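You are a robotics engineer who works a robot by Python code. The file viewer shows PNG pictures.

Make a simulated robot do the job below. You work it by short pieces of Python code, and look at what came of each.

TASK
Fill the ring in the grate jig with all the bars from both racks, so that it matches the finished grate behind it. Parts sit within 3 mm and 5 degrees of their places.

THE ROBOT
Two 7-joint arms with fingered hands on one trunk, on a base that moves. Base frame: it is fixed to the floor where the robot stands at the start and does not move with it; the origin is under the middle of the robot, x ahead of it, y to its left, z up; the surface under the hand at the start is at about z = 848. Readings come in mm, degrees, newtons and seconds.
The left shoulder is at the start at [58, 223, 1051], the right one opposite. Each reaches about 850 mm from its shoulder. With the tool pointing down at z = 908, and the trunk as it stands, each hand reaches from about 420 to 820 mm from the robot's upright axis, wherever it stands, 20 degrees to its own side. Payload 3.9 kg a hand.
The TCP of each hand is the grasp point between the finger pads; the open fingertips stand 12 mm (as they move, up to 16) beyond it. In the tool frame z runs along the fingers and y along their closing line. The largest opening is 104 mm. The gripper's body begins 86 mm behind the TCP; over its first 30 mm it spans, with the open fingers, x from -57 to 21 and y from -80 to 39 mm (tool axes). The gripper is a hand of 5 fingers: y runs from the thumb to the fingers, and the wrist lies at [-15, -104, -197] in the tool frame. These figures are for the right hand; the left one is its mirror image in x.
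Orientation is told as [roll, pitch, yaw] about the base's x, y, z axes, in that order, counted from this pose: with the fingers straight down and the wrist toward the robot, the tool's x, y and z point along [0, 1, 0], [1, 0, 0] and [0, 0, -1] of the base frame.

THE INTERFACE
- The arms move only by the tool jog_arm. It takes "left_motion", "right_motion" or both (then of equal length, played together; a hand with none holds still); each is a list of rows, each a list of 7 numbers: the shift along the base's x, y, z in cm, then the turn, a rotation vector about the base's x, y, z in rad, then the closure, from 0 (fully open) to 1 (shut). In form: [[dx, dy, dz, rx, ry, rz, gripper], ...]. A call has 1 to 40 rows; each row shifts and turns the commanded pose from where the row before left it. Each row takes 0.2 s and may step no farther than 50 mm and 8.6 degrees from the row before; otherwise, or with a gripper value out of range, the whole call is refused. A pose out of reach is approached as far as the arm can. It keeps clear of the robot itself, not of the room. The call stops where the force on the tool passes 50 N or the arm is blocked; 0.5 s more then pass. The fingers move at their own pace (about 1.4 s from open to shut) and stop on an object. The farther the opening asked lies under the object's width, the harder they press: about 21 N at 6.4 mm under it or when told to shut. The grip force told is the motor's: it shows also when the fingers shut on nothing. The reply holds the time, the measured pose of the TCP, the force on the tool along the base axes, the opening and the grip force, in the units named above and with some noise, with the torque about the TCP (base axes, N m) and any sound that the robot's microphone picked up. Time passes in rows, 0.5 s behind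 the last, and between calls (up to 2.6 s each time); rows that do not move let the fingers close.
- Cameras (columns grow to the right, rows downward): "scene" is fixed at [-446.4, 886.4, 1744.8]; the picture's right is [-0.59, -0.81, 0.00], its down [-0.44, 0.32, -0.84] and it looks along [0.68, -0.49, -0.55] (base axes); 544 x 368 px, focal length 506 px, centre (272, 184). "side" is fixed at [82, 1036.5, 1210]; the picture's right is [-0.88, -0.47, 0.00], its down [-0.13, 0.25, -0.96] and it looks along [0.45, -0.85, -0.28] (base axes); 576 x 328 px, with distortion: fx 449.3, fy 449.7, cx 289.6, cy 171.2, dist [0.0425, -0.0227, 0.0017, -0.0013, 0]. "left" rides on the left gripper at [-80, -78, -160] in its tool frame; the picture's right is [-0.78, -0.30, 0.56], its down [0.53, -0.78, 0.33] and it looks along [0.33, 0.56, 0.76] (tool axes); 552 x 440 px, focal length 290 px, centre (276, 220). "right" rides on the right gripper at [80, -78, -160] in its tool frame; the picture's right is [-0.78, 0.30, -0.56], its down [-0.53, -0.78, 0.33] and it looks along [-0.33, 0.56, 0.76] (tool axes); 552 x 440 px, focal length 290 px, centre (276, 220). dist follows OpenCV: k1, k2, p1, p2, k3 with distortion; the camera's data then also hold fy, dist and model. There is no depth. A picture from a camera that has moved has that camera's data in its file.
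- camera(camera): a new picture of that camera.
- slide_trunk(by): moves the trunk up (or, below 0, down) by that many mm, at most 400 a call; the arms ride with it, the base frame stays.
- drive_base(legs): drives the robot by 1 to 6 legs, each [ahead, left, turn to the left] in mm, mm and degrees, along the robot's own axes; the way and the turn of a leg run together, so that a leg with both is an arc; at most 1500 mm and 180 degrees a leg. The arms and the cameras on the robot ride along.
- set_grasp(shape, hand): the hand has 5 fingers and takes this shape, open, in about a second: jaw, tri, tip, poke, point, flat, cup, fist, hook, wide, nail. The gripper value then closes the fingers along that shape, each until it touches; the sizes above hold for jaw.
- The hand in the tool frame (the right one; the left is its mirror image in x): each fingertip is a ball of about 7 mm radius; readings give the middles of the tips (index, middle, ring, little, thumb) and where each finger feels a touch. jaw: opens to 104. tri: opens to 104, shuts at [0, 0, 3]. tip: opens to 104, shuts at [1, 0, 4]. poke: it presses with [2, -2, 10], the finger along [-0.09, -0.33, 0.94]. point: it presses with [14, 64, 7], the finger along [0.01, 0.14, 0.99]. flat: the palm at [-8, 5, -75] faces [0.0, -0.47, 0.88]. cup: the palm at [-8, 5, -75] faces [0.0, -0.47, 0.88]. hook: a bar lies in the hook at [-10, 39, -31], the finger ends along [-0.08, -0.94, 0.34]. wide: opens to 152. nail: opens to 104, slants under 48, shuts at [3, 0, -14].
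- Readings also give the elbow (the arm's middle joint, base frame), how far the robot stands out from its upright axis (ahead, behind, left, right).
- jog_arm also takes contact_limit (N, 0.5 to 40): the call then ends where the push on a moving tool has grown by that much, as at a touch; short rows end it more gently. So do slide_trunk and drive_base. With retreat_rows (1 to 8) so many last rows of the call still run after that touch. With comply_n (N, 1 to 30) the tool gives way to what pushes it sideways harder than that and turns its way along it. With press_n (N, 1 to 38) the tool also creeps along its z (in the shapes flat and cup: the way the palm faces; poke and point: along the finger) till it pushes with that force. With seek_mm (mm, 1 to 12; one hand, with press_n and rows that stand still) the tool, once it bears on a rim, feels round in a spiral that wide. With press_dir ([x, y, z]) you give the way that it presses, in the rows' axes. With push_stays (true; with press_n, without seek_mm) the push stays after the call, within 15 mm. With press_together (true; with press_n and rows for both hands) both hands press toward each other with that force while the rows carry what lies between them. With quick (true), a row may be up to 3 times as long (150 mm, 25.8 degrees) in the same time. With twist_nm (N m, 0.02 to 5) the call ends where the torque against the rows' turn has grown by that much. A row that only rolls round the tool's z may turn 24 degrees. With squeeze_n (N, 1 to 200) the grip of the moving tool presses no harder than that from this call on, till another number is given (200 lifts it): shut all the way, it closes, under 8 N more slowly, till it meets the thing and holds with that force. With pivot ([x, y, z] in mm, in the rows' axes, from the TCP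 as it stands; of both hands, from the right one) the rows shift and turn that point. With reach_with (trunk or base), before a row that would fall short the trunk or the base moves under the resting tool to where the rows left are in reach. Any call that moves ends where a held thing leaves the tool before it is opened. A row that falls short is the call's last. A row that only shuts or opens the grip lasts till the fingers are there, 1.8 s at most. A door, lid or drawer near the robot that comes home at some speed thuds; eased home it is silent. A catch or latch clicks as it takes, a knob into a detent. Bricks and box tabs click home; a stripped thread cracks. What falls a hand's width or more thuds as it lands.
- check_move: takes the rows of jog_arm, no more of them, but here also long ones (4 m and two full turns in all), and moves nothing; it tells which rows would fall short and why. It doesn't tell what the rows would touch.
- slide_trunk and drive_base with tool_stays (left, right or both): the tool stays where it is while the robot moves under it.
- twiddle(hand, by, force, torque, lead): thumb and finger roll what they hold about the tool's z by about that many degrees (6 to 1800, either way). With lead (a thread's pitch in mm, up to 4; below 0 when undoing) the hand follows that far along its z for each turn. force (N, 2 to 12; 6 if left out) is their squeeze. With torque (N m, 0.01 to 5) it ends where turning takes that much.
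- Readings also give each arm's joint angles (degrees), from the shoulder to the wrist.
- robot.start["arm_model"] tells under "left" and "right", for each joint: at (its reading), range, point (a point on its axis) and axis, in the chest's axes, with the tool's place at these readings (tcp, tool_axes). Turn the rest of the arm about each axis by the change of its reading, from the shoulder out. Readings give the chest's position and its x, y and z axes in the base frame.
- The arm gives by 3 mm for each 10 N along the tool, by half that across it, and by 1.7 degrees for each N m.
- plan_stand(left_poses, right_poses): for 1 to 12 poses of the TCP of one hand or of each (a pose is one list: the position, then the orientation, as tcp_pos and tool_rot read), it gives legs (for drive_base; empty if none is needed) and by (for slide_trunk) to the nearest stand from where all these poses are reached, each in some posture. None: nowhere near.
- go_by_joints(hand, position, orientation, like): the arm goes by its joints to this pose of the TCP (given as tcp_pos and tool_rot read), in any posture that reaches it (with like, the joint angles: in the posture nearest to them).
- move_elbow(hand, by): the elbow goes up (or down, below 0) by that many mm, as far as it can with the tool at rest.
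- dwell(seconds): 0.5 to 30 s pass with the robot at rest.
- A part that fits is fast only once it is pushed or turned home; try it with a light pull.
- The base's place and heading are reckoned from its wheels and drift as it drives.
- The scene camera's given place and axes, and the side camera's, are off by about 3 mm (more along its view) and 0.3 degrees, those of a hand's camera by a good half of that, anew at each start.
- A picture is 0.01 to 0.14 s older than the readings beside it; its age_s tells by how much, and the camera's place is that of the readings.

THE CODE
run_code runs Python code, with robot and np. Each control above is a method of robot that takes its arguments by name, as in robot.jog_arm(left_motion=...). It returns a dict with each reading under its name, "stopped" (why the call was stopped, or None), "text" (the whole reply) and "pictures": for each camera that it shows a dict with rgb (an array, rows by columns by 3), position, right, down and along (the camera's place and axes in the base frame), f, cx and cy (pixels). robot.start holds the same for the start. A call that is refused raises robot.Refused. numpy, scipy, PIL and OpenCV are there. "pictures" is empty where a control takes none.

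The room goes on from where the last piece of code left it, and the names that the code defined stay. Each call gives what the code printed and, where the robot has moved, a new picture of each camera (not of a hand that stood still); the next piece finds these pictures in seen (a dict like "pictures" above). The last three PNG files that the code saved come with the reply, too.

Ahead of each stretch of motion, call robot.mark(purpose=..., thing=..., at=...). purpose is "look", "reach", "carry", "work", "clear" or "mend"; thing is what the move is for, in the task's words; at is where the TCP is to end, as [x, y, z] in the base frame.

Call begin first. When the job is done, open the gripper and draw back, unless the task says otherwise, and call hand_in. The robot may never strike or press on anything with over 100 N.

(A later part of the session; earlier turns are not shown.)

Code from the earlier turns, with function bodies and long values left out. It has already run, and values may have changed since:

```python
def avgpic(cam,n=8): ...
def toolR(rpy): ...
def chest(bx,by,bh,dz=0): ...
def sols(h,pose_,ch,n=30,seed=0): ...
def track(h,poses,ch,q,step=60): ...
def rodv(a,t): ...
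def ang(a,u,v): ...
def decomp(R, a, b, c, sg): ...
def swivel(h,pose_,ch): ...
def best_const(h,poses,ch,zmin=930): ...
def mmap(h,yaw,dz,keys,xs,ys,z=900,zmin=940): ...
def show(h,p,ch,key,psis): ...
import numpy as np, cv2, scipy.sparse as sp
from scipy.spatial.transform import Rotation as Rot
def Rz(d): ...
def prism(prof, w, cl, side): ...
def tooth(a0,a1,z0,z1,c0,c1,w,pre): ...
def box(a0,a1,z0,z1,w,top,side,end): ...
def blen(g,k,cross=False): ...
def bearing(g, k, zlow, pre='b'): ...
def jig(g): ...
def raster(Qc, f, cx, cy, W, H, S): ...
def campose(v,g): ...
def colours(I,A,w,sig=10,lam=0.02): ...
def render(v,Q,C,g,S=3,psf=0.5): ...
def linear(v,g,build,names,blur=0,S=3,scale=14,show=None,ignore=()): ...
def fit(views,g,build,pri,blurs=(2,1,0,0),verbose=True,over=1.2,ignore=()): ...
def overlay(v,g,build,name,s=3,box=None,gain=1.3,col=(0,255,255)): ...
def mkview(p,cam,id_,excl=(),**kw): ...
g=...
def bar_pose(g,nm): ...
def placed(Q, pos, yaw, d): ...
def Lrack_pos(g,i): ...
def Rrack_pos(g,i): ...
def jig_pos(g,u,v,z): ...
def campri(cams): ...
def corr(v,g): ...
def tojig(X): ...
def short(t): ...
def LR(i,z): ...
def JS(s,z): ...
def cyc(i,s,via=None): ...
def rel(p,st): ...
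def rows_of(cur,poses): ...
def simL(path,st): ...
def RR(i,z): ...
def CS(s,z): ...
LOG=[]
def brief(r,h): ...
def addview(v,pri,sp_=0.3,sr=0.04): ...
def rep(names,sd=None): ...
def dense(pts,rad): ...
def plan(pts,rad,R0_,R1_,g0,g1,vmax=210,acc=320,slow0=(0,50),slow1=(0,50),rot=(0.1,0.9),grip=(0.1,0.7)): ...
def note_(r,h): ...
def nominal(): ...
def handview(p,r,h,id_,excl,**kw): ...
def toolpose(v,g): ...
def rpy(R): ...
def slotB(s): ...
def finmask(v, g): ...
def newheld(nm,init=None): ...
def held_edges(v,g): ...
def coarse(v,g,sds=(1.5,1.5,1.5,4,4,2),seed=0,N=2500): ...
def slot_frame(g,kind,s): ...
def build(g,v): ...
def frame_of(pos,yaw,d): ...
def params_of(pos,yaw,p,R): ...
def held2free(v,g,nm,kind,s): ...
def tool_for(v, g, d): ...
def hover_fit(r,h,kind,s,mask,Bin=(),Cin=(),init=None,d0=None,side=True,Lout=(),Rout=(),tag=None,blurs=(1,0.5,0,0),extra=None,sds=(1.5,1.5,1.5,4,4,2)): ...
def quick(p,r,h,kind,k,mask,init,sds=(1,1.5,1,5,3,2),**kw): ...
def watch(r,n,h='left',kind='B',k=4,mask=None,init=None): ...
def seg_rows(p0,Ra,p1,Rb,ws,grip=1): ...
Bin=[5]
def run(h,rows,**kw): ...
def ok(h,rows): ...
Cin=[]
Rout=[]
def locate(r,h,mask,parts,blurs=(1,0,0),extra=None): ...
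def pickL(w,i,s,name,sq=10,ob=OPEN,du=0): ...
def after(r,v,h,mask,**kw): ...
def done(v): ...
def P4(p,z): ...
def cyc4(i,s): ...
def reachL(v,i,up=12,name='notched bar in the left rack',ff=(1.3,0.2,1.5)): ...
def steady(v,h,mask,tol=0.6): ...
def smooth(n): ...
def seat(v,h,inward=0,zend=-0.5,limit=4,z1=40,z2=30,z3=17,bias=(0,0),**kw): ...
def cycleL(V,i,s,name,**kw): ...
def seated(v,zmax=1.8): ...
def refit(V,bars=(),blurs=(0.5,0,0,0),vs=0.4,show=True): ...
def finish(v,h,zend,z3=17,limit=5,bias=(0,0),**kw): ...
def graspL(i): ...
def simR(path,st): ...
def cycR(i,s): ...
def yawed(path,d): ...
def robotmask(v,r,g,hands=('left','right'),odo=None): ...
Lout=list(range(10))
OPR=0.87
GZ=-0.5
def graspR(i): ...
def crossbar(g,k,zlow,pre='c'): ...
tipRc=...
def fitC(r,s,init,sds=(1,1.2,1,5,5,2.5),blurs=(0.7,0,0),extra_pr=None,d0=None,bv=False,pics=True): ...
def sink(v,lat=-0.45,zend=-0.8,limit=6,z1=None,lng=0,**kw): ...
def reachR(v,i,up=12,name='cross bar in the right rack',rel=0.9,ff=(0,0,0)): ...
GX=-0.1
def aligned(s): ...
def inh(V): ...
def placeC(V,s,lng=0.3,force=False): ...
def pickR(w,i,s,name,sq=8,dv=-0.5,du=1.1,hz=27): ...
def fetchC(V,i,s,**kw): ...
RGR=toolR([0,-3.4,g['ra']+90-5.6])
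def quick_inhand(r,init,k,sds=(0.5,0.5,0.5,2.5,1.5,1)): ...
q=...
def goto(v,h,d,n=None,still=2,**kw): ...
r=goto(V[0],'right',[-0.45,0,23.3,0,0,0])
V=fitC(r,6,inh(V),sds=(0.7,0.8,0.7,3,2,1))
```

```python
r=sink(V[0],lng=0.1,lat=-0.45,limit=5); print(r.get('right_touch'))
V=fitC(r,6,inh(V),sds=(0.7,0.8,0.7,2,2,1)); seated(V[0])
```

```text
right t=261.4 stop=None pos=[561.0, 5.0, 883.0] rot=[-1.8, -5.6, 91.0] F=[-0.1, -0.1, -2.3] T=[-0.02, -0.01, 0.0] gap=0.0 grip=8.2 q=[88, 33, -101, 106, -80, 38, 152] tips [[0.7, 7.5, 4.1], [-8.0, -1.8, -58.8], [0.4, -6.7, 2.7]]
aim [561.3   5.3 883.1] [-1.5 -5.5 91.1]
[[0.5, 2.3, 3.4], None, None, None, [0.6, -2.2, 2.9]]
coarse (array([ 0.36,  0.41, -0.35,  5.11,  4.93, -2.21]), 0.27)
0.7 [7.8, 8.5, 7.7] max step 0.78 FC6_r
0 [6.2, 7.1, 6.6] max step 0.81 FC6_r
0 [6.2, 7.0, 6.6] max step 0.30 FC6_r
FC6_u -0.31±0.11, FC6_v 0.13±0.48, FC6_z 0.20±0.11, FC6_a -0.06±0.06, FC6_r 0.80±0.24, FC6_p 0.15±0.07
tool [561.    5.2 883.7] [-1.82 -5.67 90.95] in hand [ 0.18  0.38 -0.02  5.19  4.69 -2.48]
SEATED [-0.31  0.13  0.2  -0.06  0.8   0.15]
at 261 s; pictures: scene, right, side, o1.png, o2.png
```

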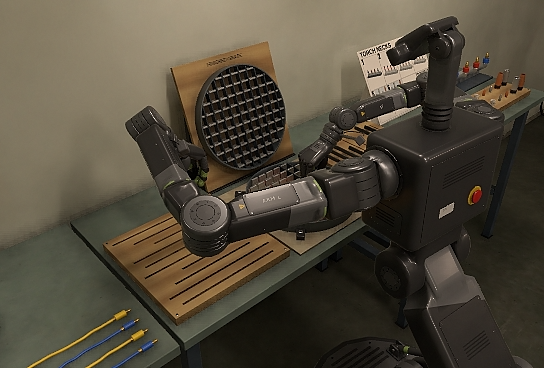

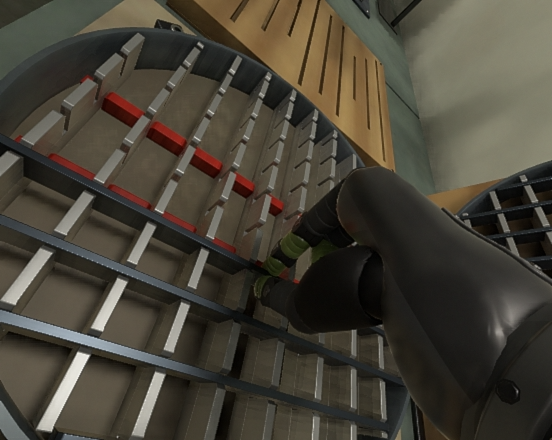

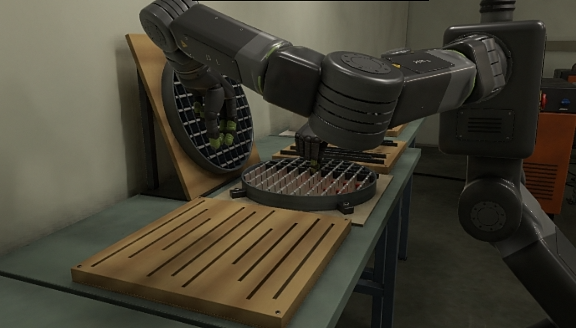

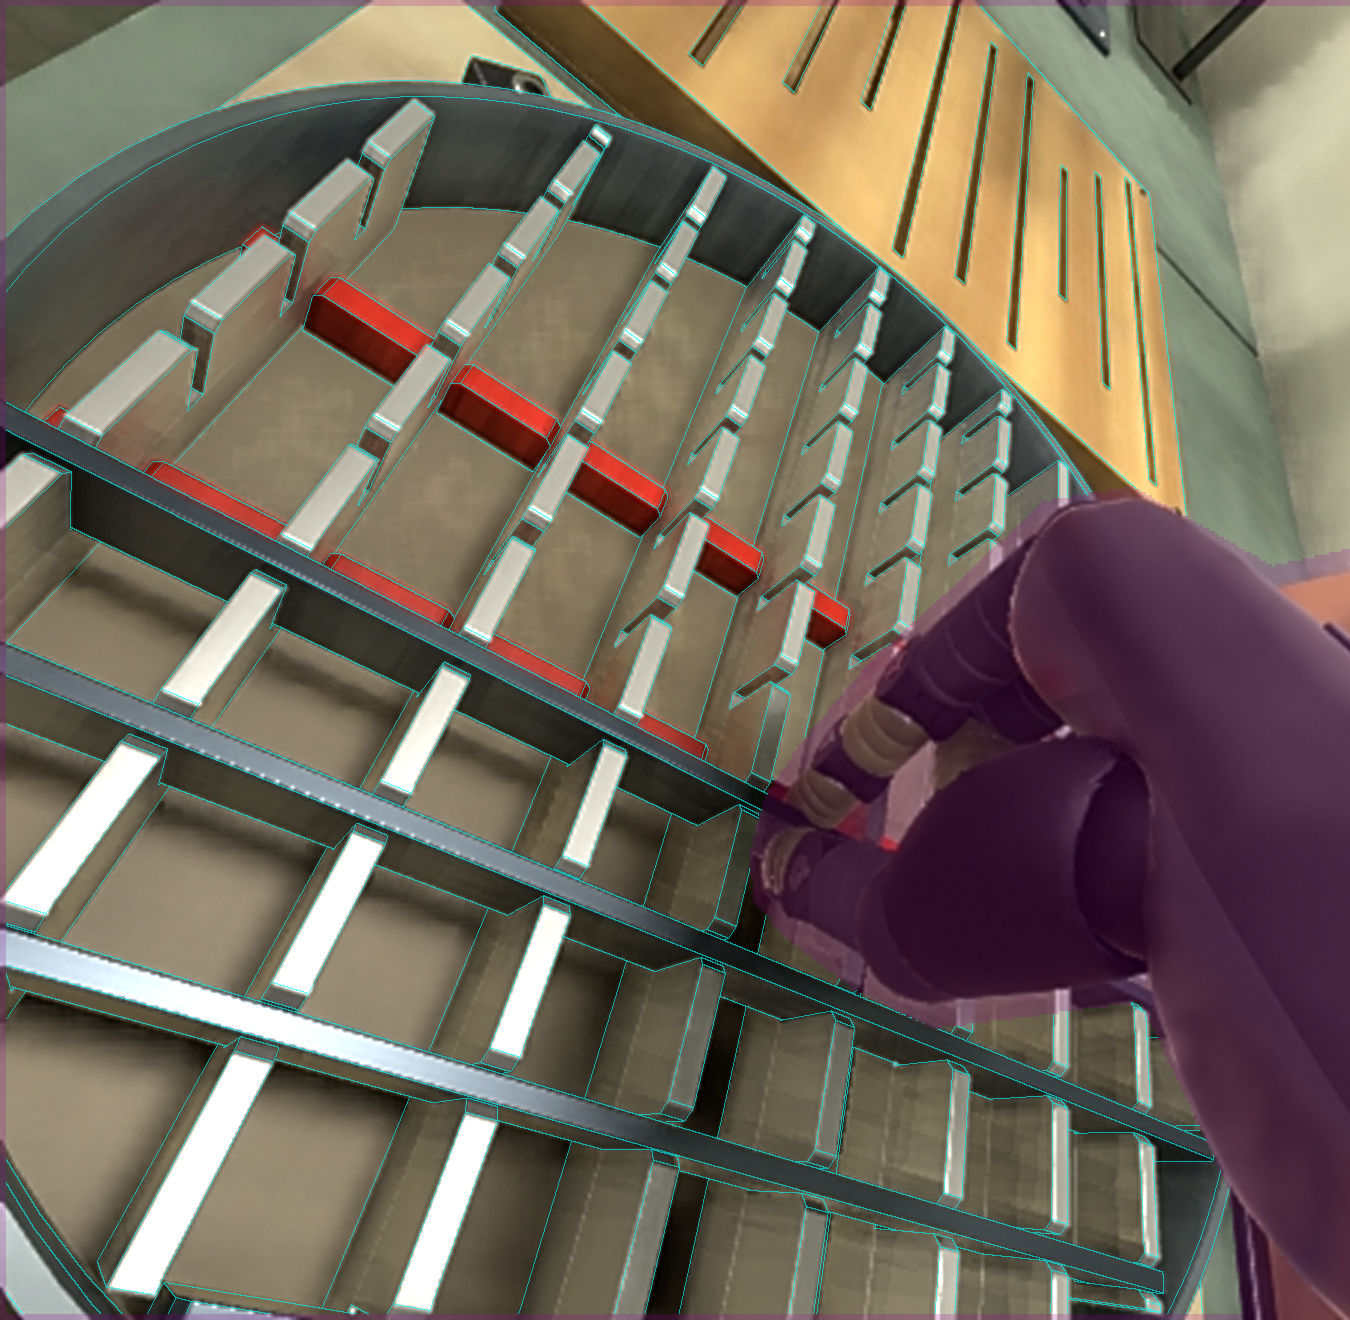

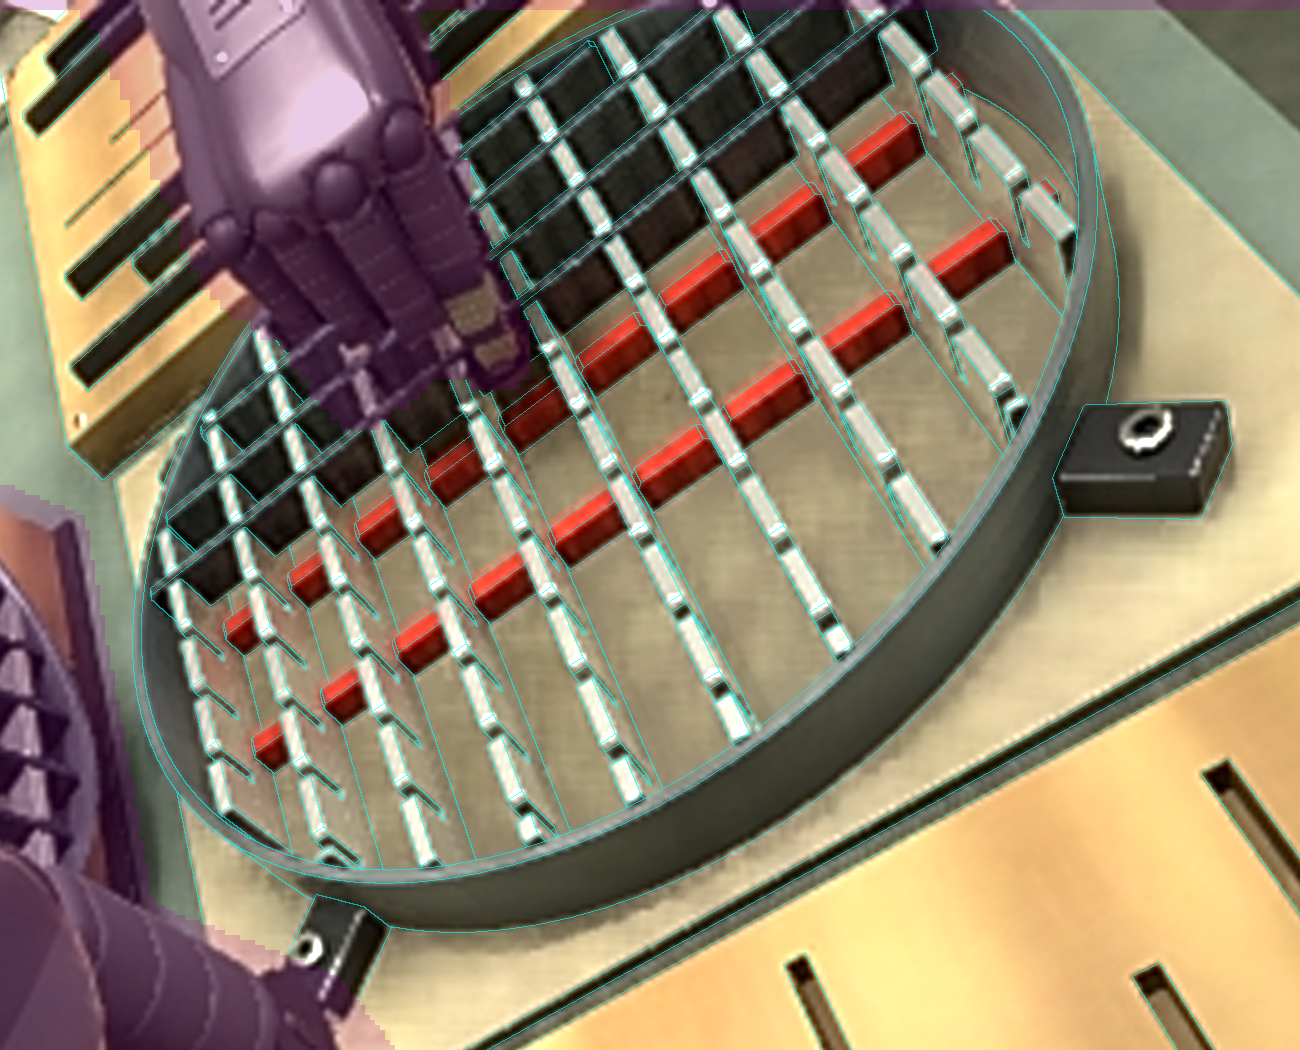

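```python
def pickR(w,i,s,name,sq=8,dv=-0.5,du=1.1,hz=27):
    tp,tR=toolpose(w,g); tg=graspR(i)
    robot.mark(purpose='reach',thing=name,at=tg.tolist())
    r=run('right',seg_rows(tp,tR,tg,RGR,(0.35,0.45,0.2),OPR)+[[0,0,0,0,0,0,OPR],[0,0,0,0,0,0,1]],squeeze_n=sq); print(r.get('right_touch'))
    if r['stopped']: return None
    end=jig_pos(g,du,(4.5-s)*32+dv,g['bh']-g['nd']+g['ch']+GZ)-RGR@np.array([GX,0,0]); hv=end+[0,0,hz]; top_=hv[2]+13
    rows=plan([tg,np.r_[tg[:2],top_],np.r_[hv[:2],top_],hv],[(30,50),(50,12)],RGR,RGR,1,1,vmax=190,acc=220,slow0=(11,40),slow1=(6,30))+[[0,0,0,0,0,0,1]]*2
    if not ok('right',rows): return None
    robot.mark(purpose='carry',thing=name,at=end.tolist())
    r=run('right',rows); Rout.append(i); print('hover aim',np.round(hv,1),r.get('right_touch')); return r
def placeC(V,s,lng=0.1,force=False):
    r=LOG[-1]
    if force or not aligned(s):
        r=goto(V[0],'right',[-0.45,0,23,0,0,0]); V=fitC(r,s,inh(V),sds=(0.7,0.8,0.7,2.5,2,1))
        if not aligned(s): print('not aligned'); return r,V
    r=sink(V[0],lng=lng,limit=5); print(r.get('right_touch'))
    V=fitC(r,s,inh(V),sds=(0.7,0.8,0.7,2,2,1)); seated(V[0]); return r,V
done(V[0]); GX=0.6; RGR=toolR([0,-3.8,g['ra']+90-5.2]); INH=dict(u=0.4,v=1.0,z=0,a=4.5,r=3.8,p=0)
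r,V=fetchC(V,7,5,du=0.6)
```

```text
right t=262.9 stop=None pos=[560.9, 4.5, 882.5] rot=[-1.8, -5.6, 91.0] F=[0.1, -0.1, 0.5] T=[0.0, -0.01, -0.04] gap=12.1 grip=0.1 q=[88, 34, -101, 106, -80, 38, 152] tips [[0.9, 14.0, 3.8], [-9.4, -3.3, -49.0], [1.1, -13.8, 3.7]]
right t=267.1 stop=None pos=[620.6, -413.1, 885.7] rot=[-0.1, -3.6, 91.2] F=[-0.9, 0.4, -0.3] T=[0.0, 0.02, 0.0] gap=12.1 grip=0.1 q=[83, 65, -89, 67, -50, 82, 84] tips [[0.9, 14.0, 3.8], [-9.1, -4.0, -46.5], [1.1, -13.8, 3.7]]
1 [12.5] max step 1.66 v104.0
0 [6.6] max step 0.12 v104.1
0 [6.2] max step 0.09 v104.2
error [ 0.47  0.7  -1.62] [-0.05  0.19  0.1 ]
right t=269.0 stop=None pos=[620.2, -413.6, 877.5] rot=[-0.2, -3.6, 91.2] F=[0.1, 1.5, 0.9] T=[0.06, 0.04, -0.01] gap=0.0 grip=8.7 q=[82, 64, -89, 66, -50, 81, 84] tips [[1.7, 4.1, 3.8], [-8.8, -3.9, -48.9], [0.5, -9.1, 2.7]]
[[2.1, 0.4, 3.9], None, None, None, [0.4, -5.3, 4.3]]
right t=274.5 stop=None pos=[559.5, 35.4, 909.3] rot=[0.3, -4.0, 91.1] F=[0.1, 0.0, -2.9] T=[0.0, -0.02, 0.01] gap=0.0 grip=7.7 q=[92, 27, -100, 103, -77, 42, 157] tips [[1.7, 4.1, 3.8], [-9.5, -1.7, -59.3], [0.5, -9.1, 2.7]]
hover aim [558.3  36.4 910. ] [[0.6, -0.3, 3.7], None, None, None, [1.6, -4.3, 3.8]]
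coarse (array([-1.87,  0.15, -0.89,  6.52,  3.17,  1.  ]), 0.295)
0.7 [8.1, 9.0, 7.7] max step 1.01 FC5_p
0 [6.4, 7.3, 6.5] max step 0.58 FC5_p
0 [6.4, 7.2, 6.5] max step 0.45 FC5_r
FC5_u 2.69±0.10, FC5_v 1.70±0.40, FC5_z 25.91±0.14, FC5_a 2.06±0.05, FC5_r 1.32±0.20, FC5_p 0.80±0.08
tool [559.2  36.5 910.3] [ 0.31 -3.95 91.02] in hand [-2.18  0.26 -0.81  7.2   2.64 -0.99]
at 275 s; pictures: scene, right, side, o1.png, o2.png
```

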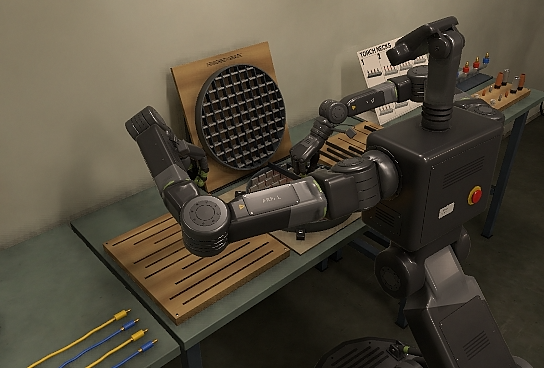

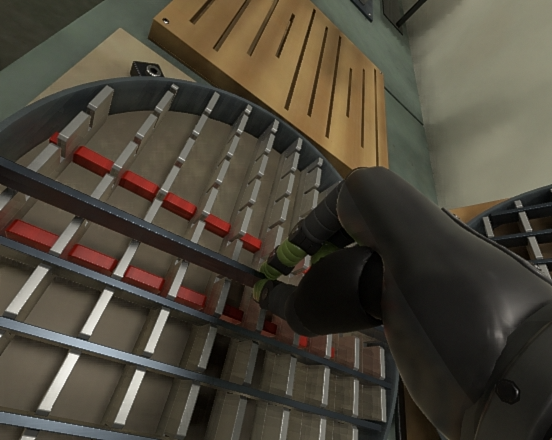

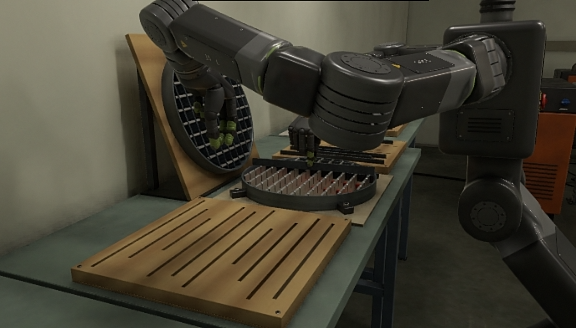

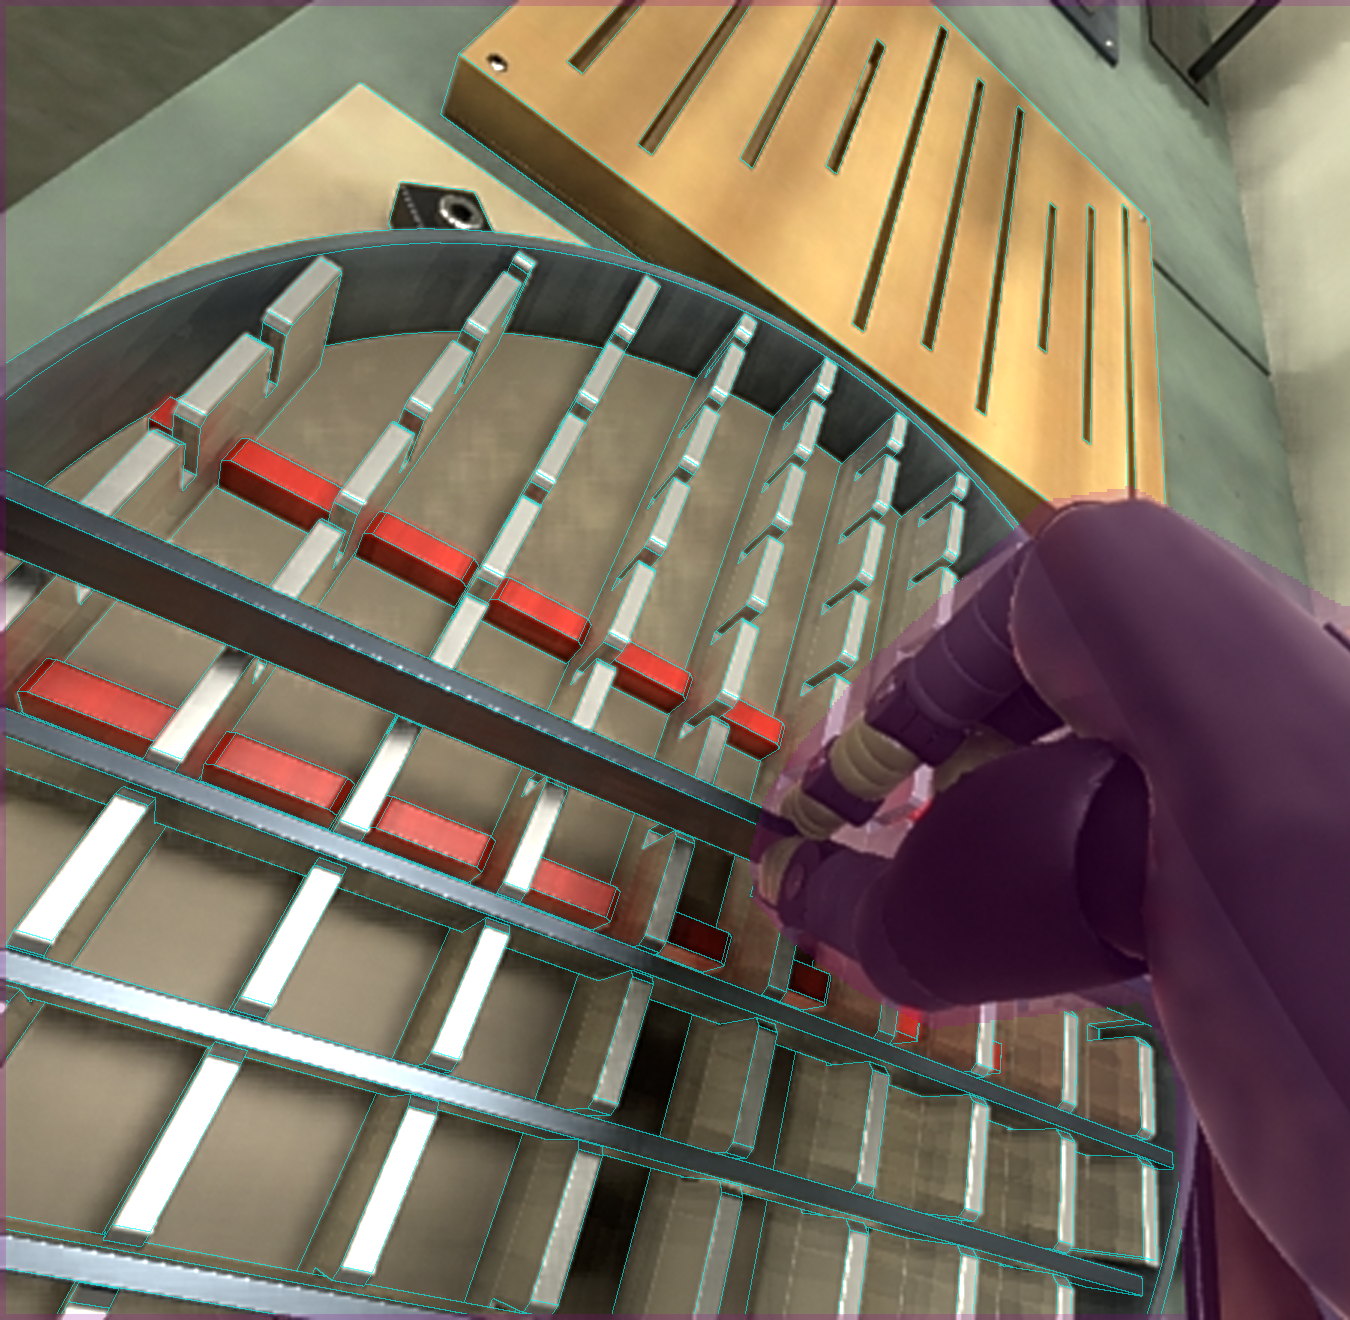

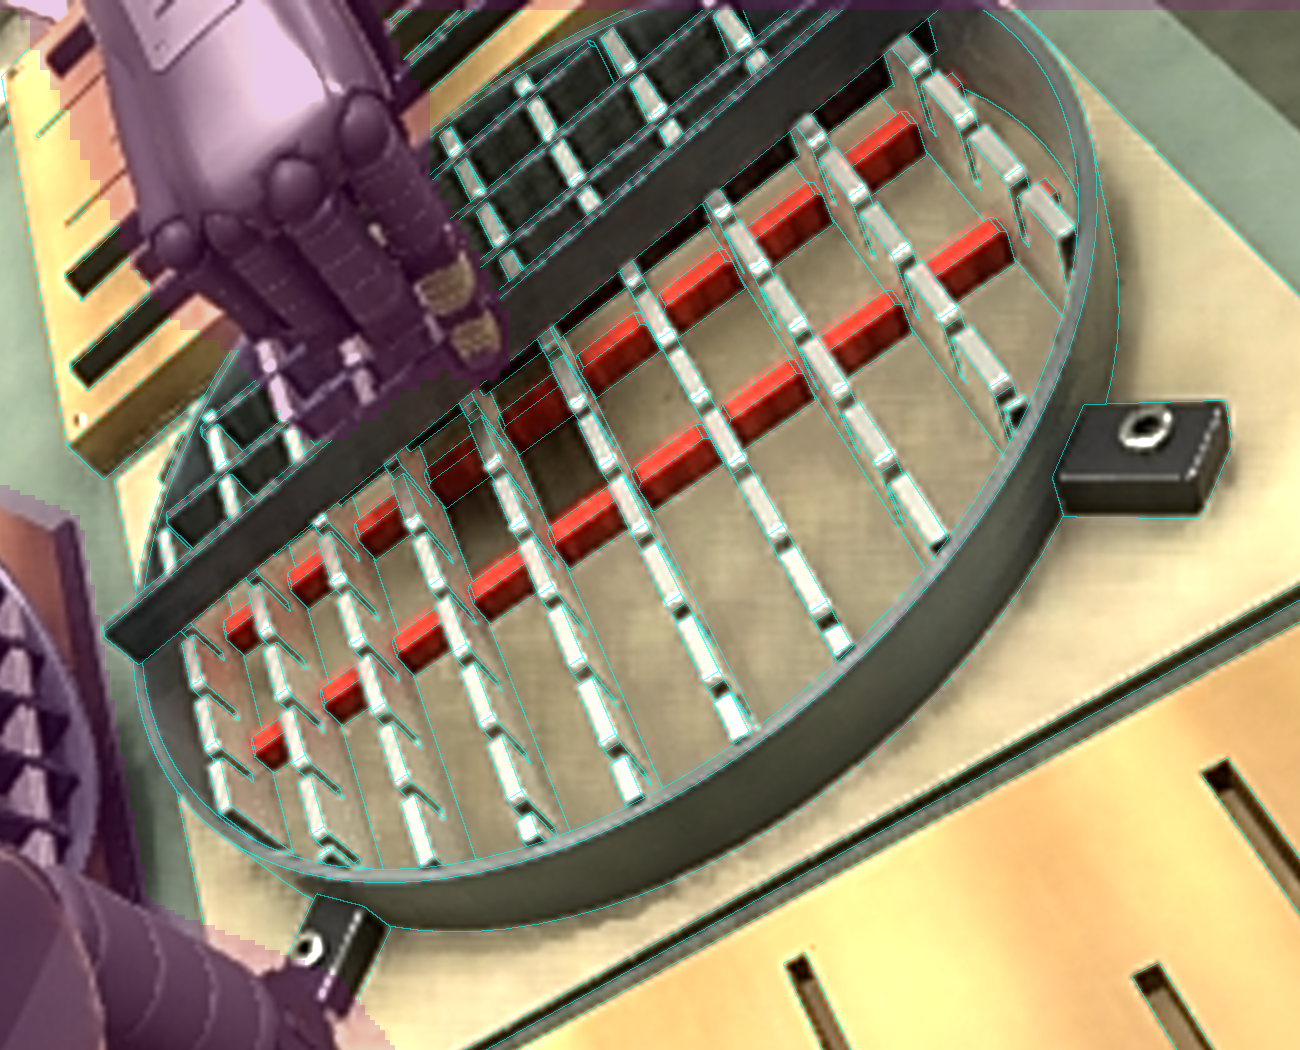

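```python
r,V=placeC(V,5,lng=0.0)
```

```text
right t=276.2 stop=None pos=[556.7, 39.6, 906.7] rot=[-0.7, -2.7, 89.1] F=[-0.2, 0.0, -3.1] T=[0.06, 0.02, -0.01] gap=0.0 grip=8.0 q=[94, 26, -102, 104, -82, 40, 163] tips [[1.7, 4.1, 3.8], [-9.5, -1.7, -59.3], [-0.1, -8.9, 3.8]]
coarse (array([-2.1 ,  0.  , -0.66,  6.31,  2.82, -0.48]), 0.313)
0.7 [8.1, 8.3, 7.6] max step 0.82 FC5_p
0 [6.4, 6.8, 6.4] max step 0.54 FC5_r
0 [6.3, 6.8, 6.4] max step 0.28 FC5_r
FC5_u -1.02±0.09, FC5_v -0.90±0.38, FC5_z 23.47±0.11, FC5_a -0.49±0.05, FC5_r -0.19±0.20, FC5_p 0.50±0.06
tool [556.4  39.7 907.8] [-0.58 -2.8  89.03] in hand [-2.03  0.39 -0.76  6.69  2.9  -1.4 ]
right t=278.5 stop=None pos=[557.1, 38.5, 883.8] rot=[-1.3, -2.8, 89.5] F=[-0.3, -0.6, 0.7] T=[-0.01, 0.0, 0.01] gap=0.0 grip=7.5 q=[91, 26, -103, 104, -84, 38, 162] tips [[1.7, 4.1, 3.8], [-9.5, -1.7, -59.3], [0.9, -8.8, 2.7]]
aim [557.4  39.3 883.5] [-1.1 -3.  89.5]
[[0.7, -0.2, 3.4], None, None, None, [1.4, -3.2, 3.3]]
coarse (array([-1.84,  0.46, -0.6 ,  6.56,  2.28, -1.16]), 0.28)
0.7 [8.0, 8.5, 7.7] max step 0.43 FC5_z
0 [6.4, 7.0, 6.6] max step 0.35 v108l.0
0 [6.3, 7.0, 6.6] max step 0.08 v108l.0
FC5_u -0.34±0.12, FC5_v 0.07±0.36, FC5_z -0.35±0.15, FC5_a -0.01±0.06, FC5_r 0.46±0.24, FC5_p 0.02±0.08
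tool [557.1  39.  884. ] [-1.23 -2.9  89.56] in hand [-1.86  0.04 -0.79  6.66  2.27 -1.57]
SEATED [-0.34  0.07 -0.35 -0.01  0.46  0.02]
at 279 s; pictures: scene, right, side, o1.png, o2.png
```

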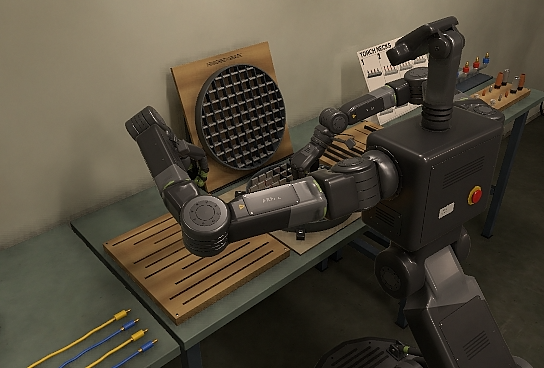

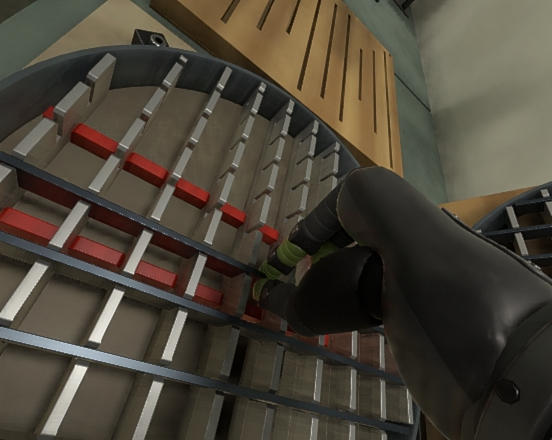

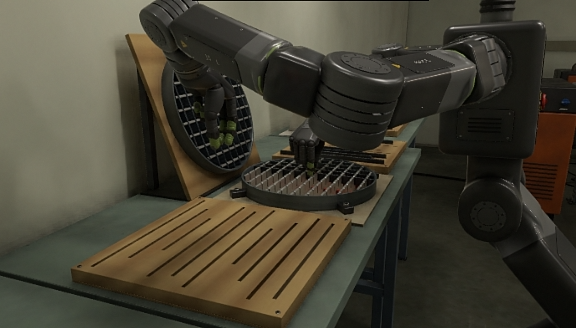

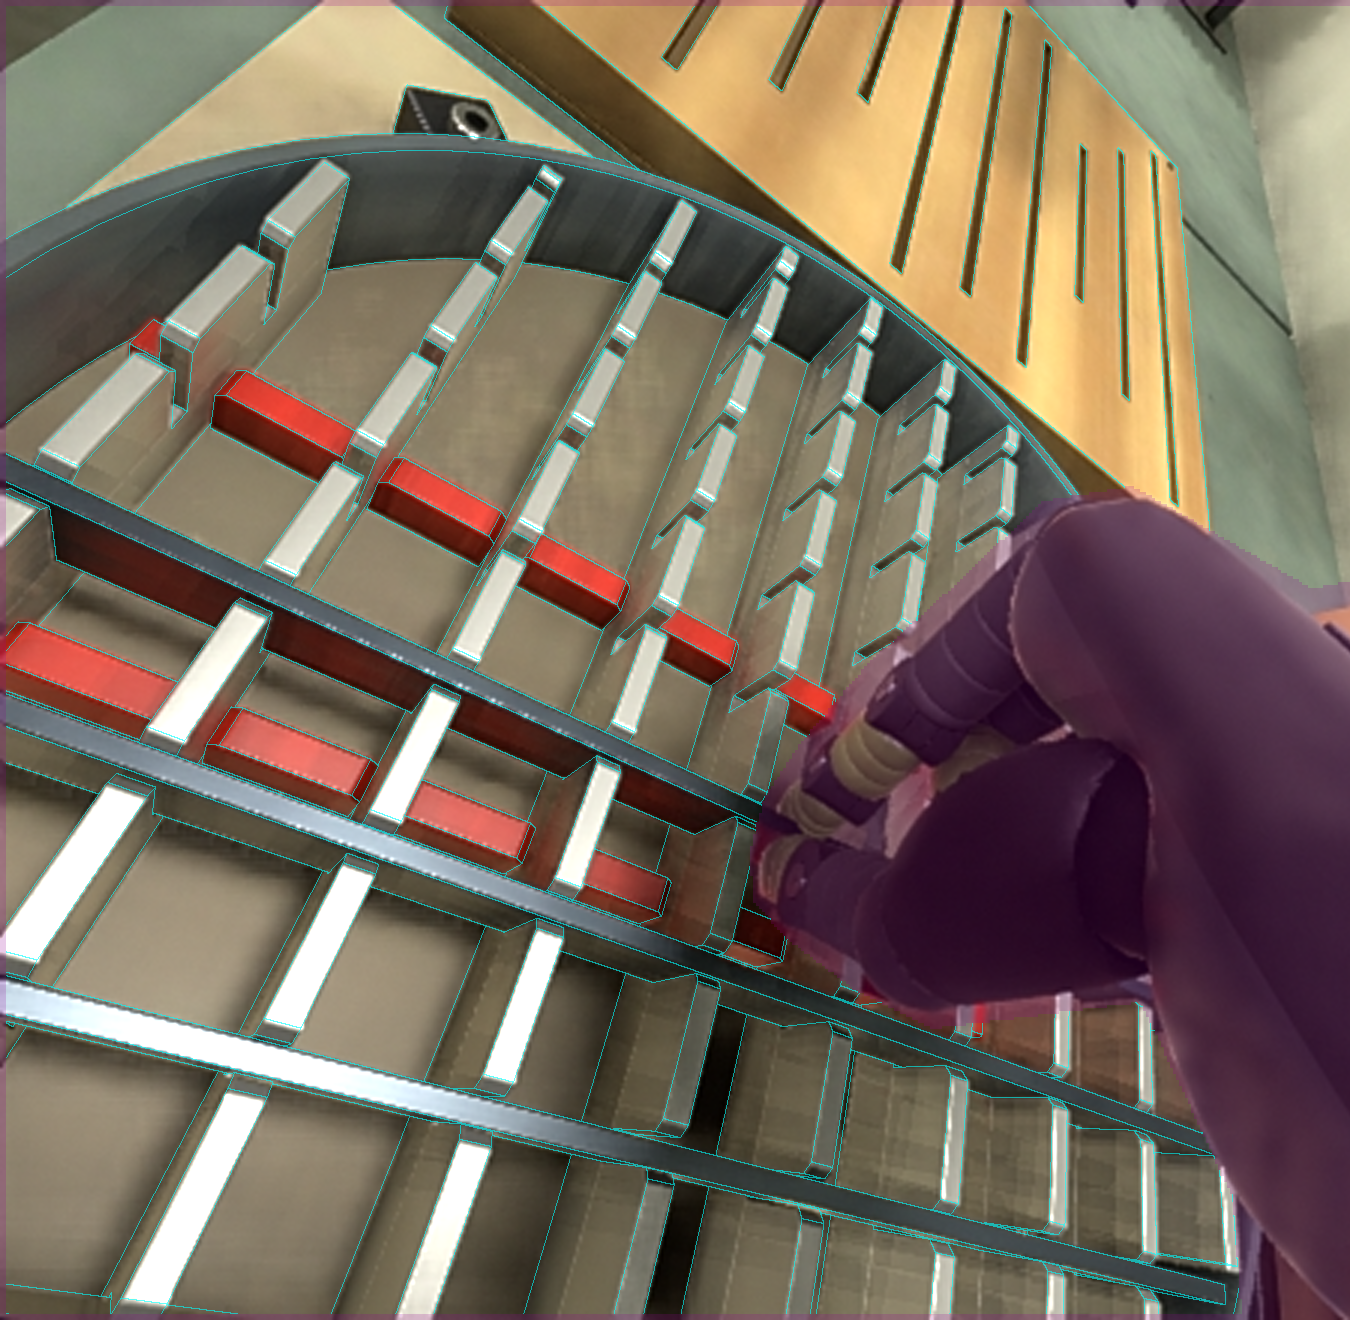

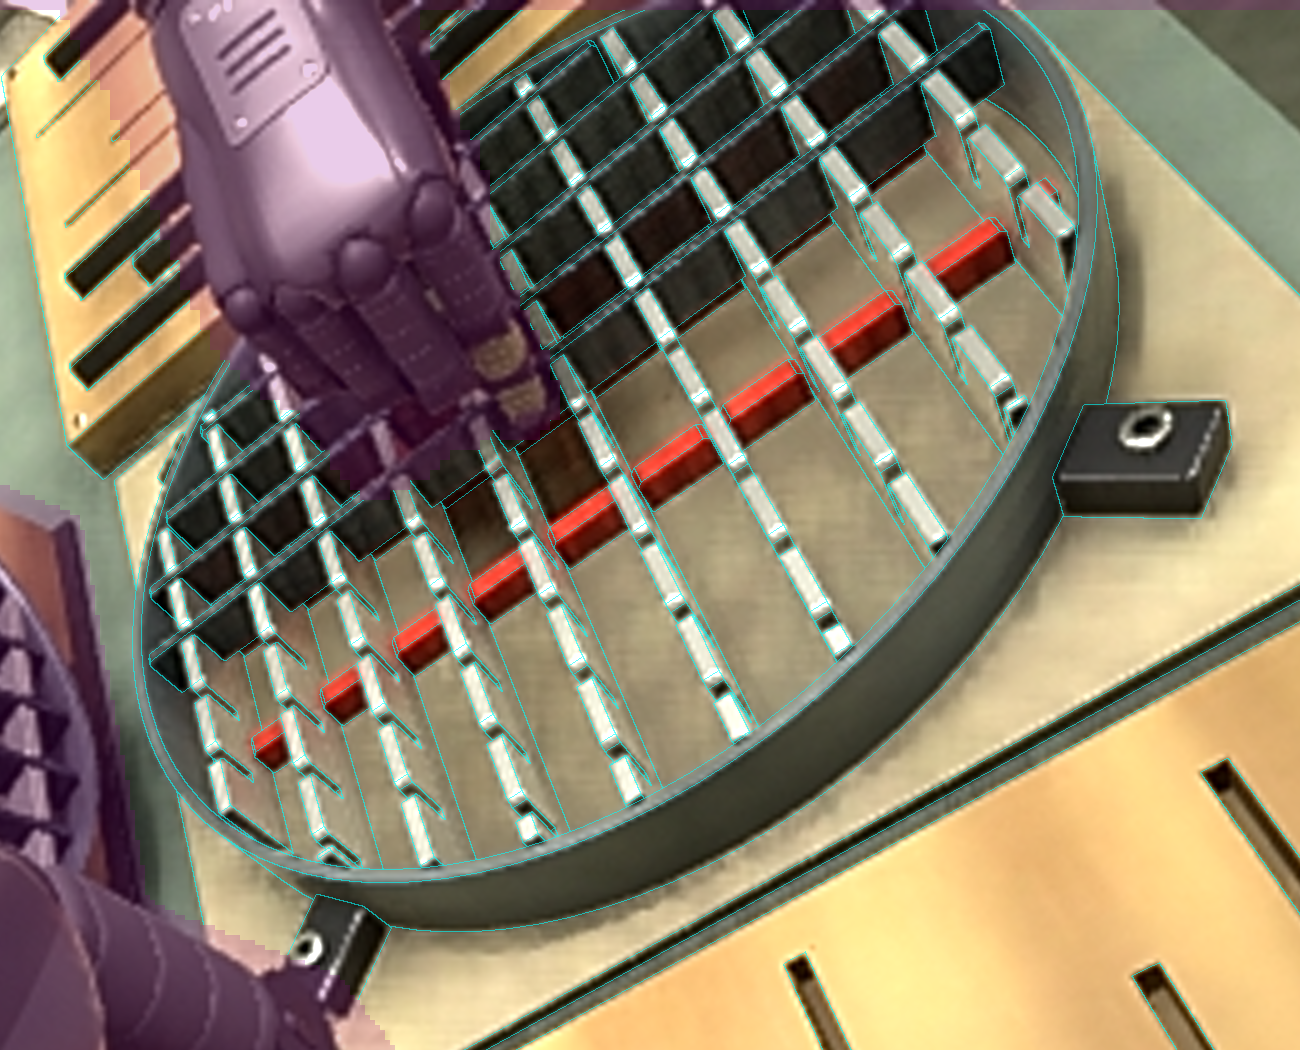

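```python
GY=-1.0
def graspR(i): return Rrack_pos(g,i)+[0,0,GZ]-RGR@np.array([GX,GY,0])
def pickR(w,i,s,name,sq=8,dv=-0.2,du=0.3,hz=27):
    tp,tR=toolpose(w,g); tg=graspR(i)
    robot.mark(purpose='reach',thing=name,at=tg.tolist())
    r=run('right',seg_rows(tp,tR,tg,RGR,(0.35,0.45,0.2),OPR)+[[0,0,0,0,0,0,OPR],[0,0,0,0,0,0,1]],squeeze_n=sq); print(r.get('right_touch'))
    if r['stopped']: return None
    end=jig_pos(g,du,(4.5-s)*32+dv,g['bh']-g['nd']+g['ch']+GZ)-RGR@np.array([GX,GY,0]); hv=end+[0,0,hz]; top_=hv[2]+13
    rows=plan([tg,np.r_[tg[:2],top_],np.r_[hv[:2],top_],hv],[(30,50),(50,12)],RGR,RGR,1,1,vmax=190,acc=220,slow0=(11,40),slow1=(6,30))+[[0,0,0,0,0,0,1]]*2
    if not ok('right',rows): return None
    robot.mark(purpose='carry',thing=name,at=end.tolist())
    r=run('right',rows); Rout.append(i); print('hover aim',np.round(hv,1),r.get('right_touch')); return r
done(V[0]); GX=0.8; RGR=toolR([0,-3.0,g['ra']+90-6.2]); INH=dict(u=-1,v=1.0,z=-0.4,a=6.2,r=3.0,p=0)
r,V=fetchC(V,0,4,dv=0.3)
```

```text
right t=280.0 stop=None pos=[557.4, 37.5, 882.0] rot=[-1.3, -2.7, 89.5] F=[-0.6, 1.1, -0.4] T=[0.04, -0.01, -0.01] gap=12.2 grip=0.1 q=[91, 26, -103, 104, -84, 38, 162] tips [[-0.2, 14.0, 3.9], [-9.2, -3.6, -48.0], [0.7, -14.9, 2.2]]
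right t=283.0 stop=None pos=[593.8, -175.1, 887.5] rot=[-0.4, -3.1, 89.9] F=[0.8, -0.4, -0.2] T=[-0.04, -0.02, 0.01] gap=12.2 grip=0.0 q=[86, 55, -95, 100, -62, 54, 122] tips [[-0.2, 14.0, 3.9], [-9.1, -3.1, -46.8], [0.7, -14.9, 2.2]]
1 [11.0] max step 1.33 v110.0
0 [6.5] max step 0.18 v110.1
0 [6.4] max step 0.11 v110.2
error [-1.06  0.12 -1.4 ] [-0.19 -0.1  -0.07]
right t=285.4 stop=None pos=[596.8, -174.6, 876.8] rot=[-0.4, -3.1, 89.9] F=[-0.2, -0.2, 0.4] T=[-0.01, 0.0, -0.01] gap=0.1 grip=7.7 q=[84, 54, -95, 99, -63, 53, 121] tips [[0.8, 5.3, 3.7], [-9.8, -3.0, -53.0], [0.3, -9.5, 3.5]]
[[1.6, 1.1, 5.0], None, None, None, [1.2, -4.1, 4.1]]
right t=289.3 stop=None pos=[555.4, 70.8, 909.4] rot=[-0.1, -2.9, 89.9] F=[0.1, 0.5, -1.3] T=[-0.02, -0.01, 0.0] gap=0.1 grip=8.1 q=[95, 21, -102, 101, -80, 39, 164] tips [[0.8, 5.3, 3.7], [-9.0, -1.9, -59.0], [0.7, -7.8, 3.3]]
hover aim [554.6  70.  910. ] [[1.0, 1.2, 4.0], None, None, None, [1.4, -3.6, 4.0]]
coarse (array([-1.41,  1.06, -0.3 ,  7.41,  3.14, -1.22]), 0.258)
0.7 [8.2, 8.3, 7.7] max step 1.06 FC4_v
0 [6.4, 6.9, 6.5] max step 0.47 FC4_p
0 [6.4, 6.8, 6.4] max step 0.36 FC4_p
FC4_u -1.40±0.11, FC4_v -0.08±0.36, FC4_z 25.90±0.15, FC4_a 0.52±0.06, FC4_r -0.69±0.34, FC4_p -0.72±0.09
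tool [555.   71.  910.1] [ 7.000e-02 -2.970e+00  8.989e+01] in hand [-0.97  1.67 -0.67  6.9   3.65  0.44]
at 289 s; pictures: scene, right, side, o1.png, o2.png
```

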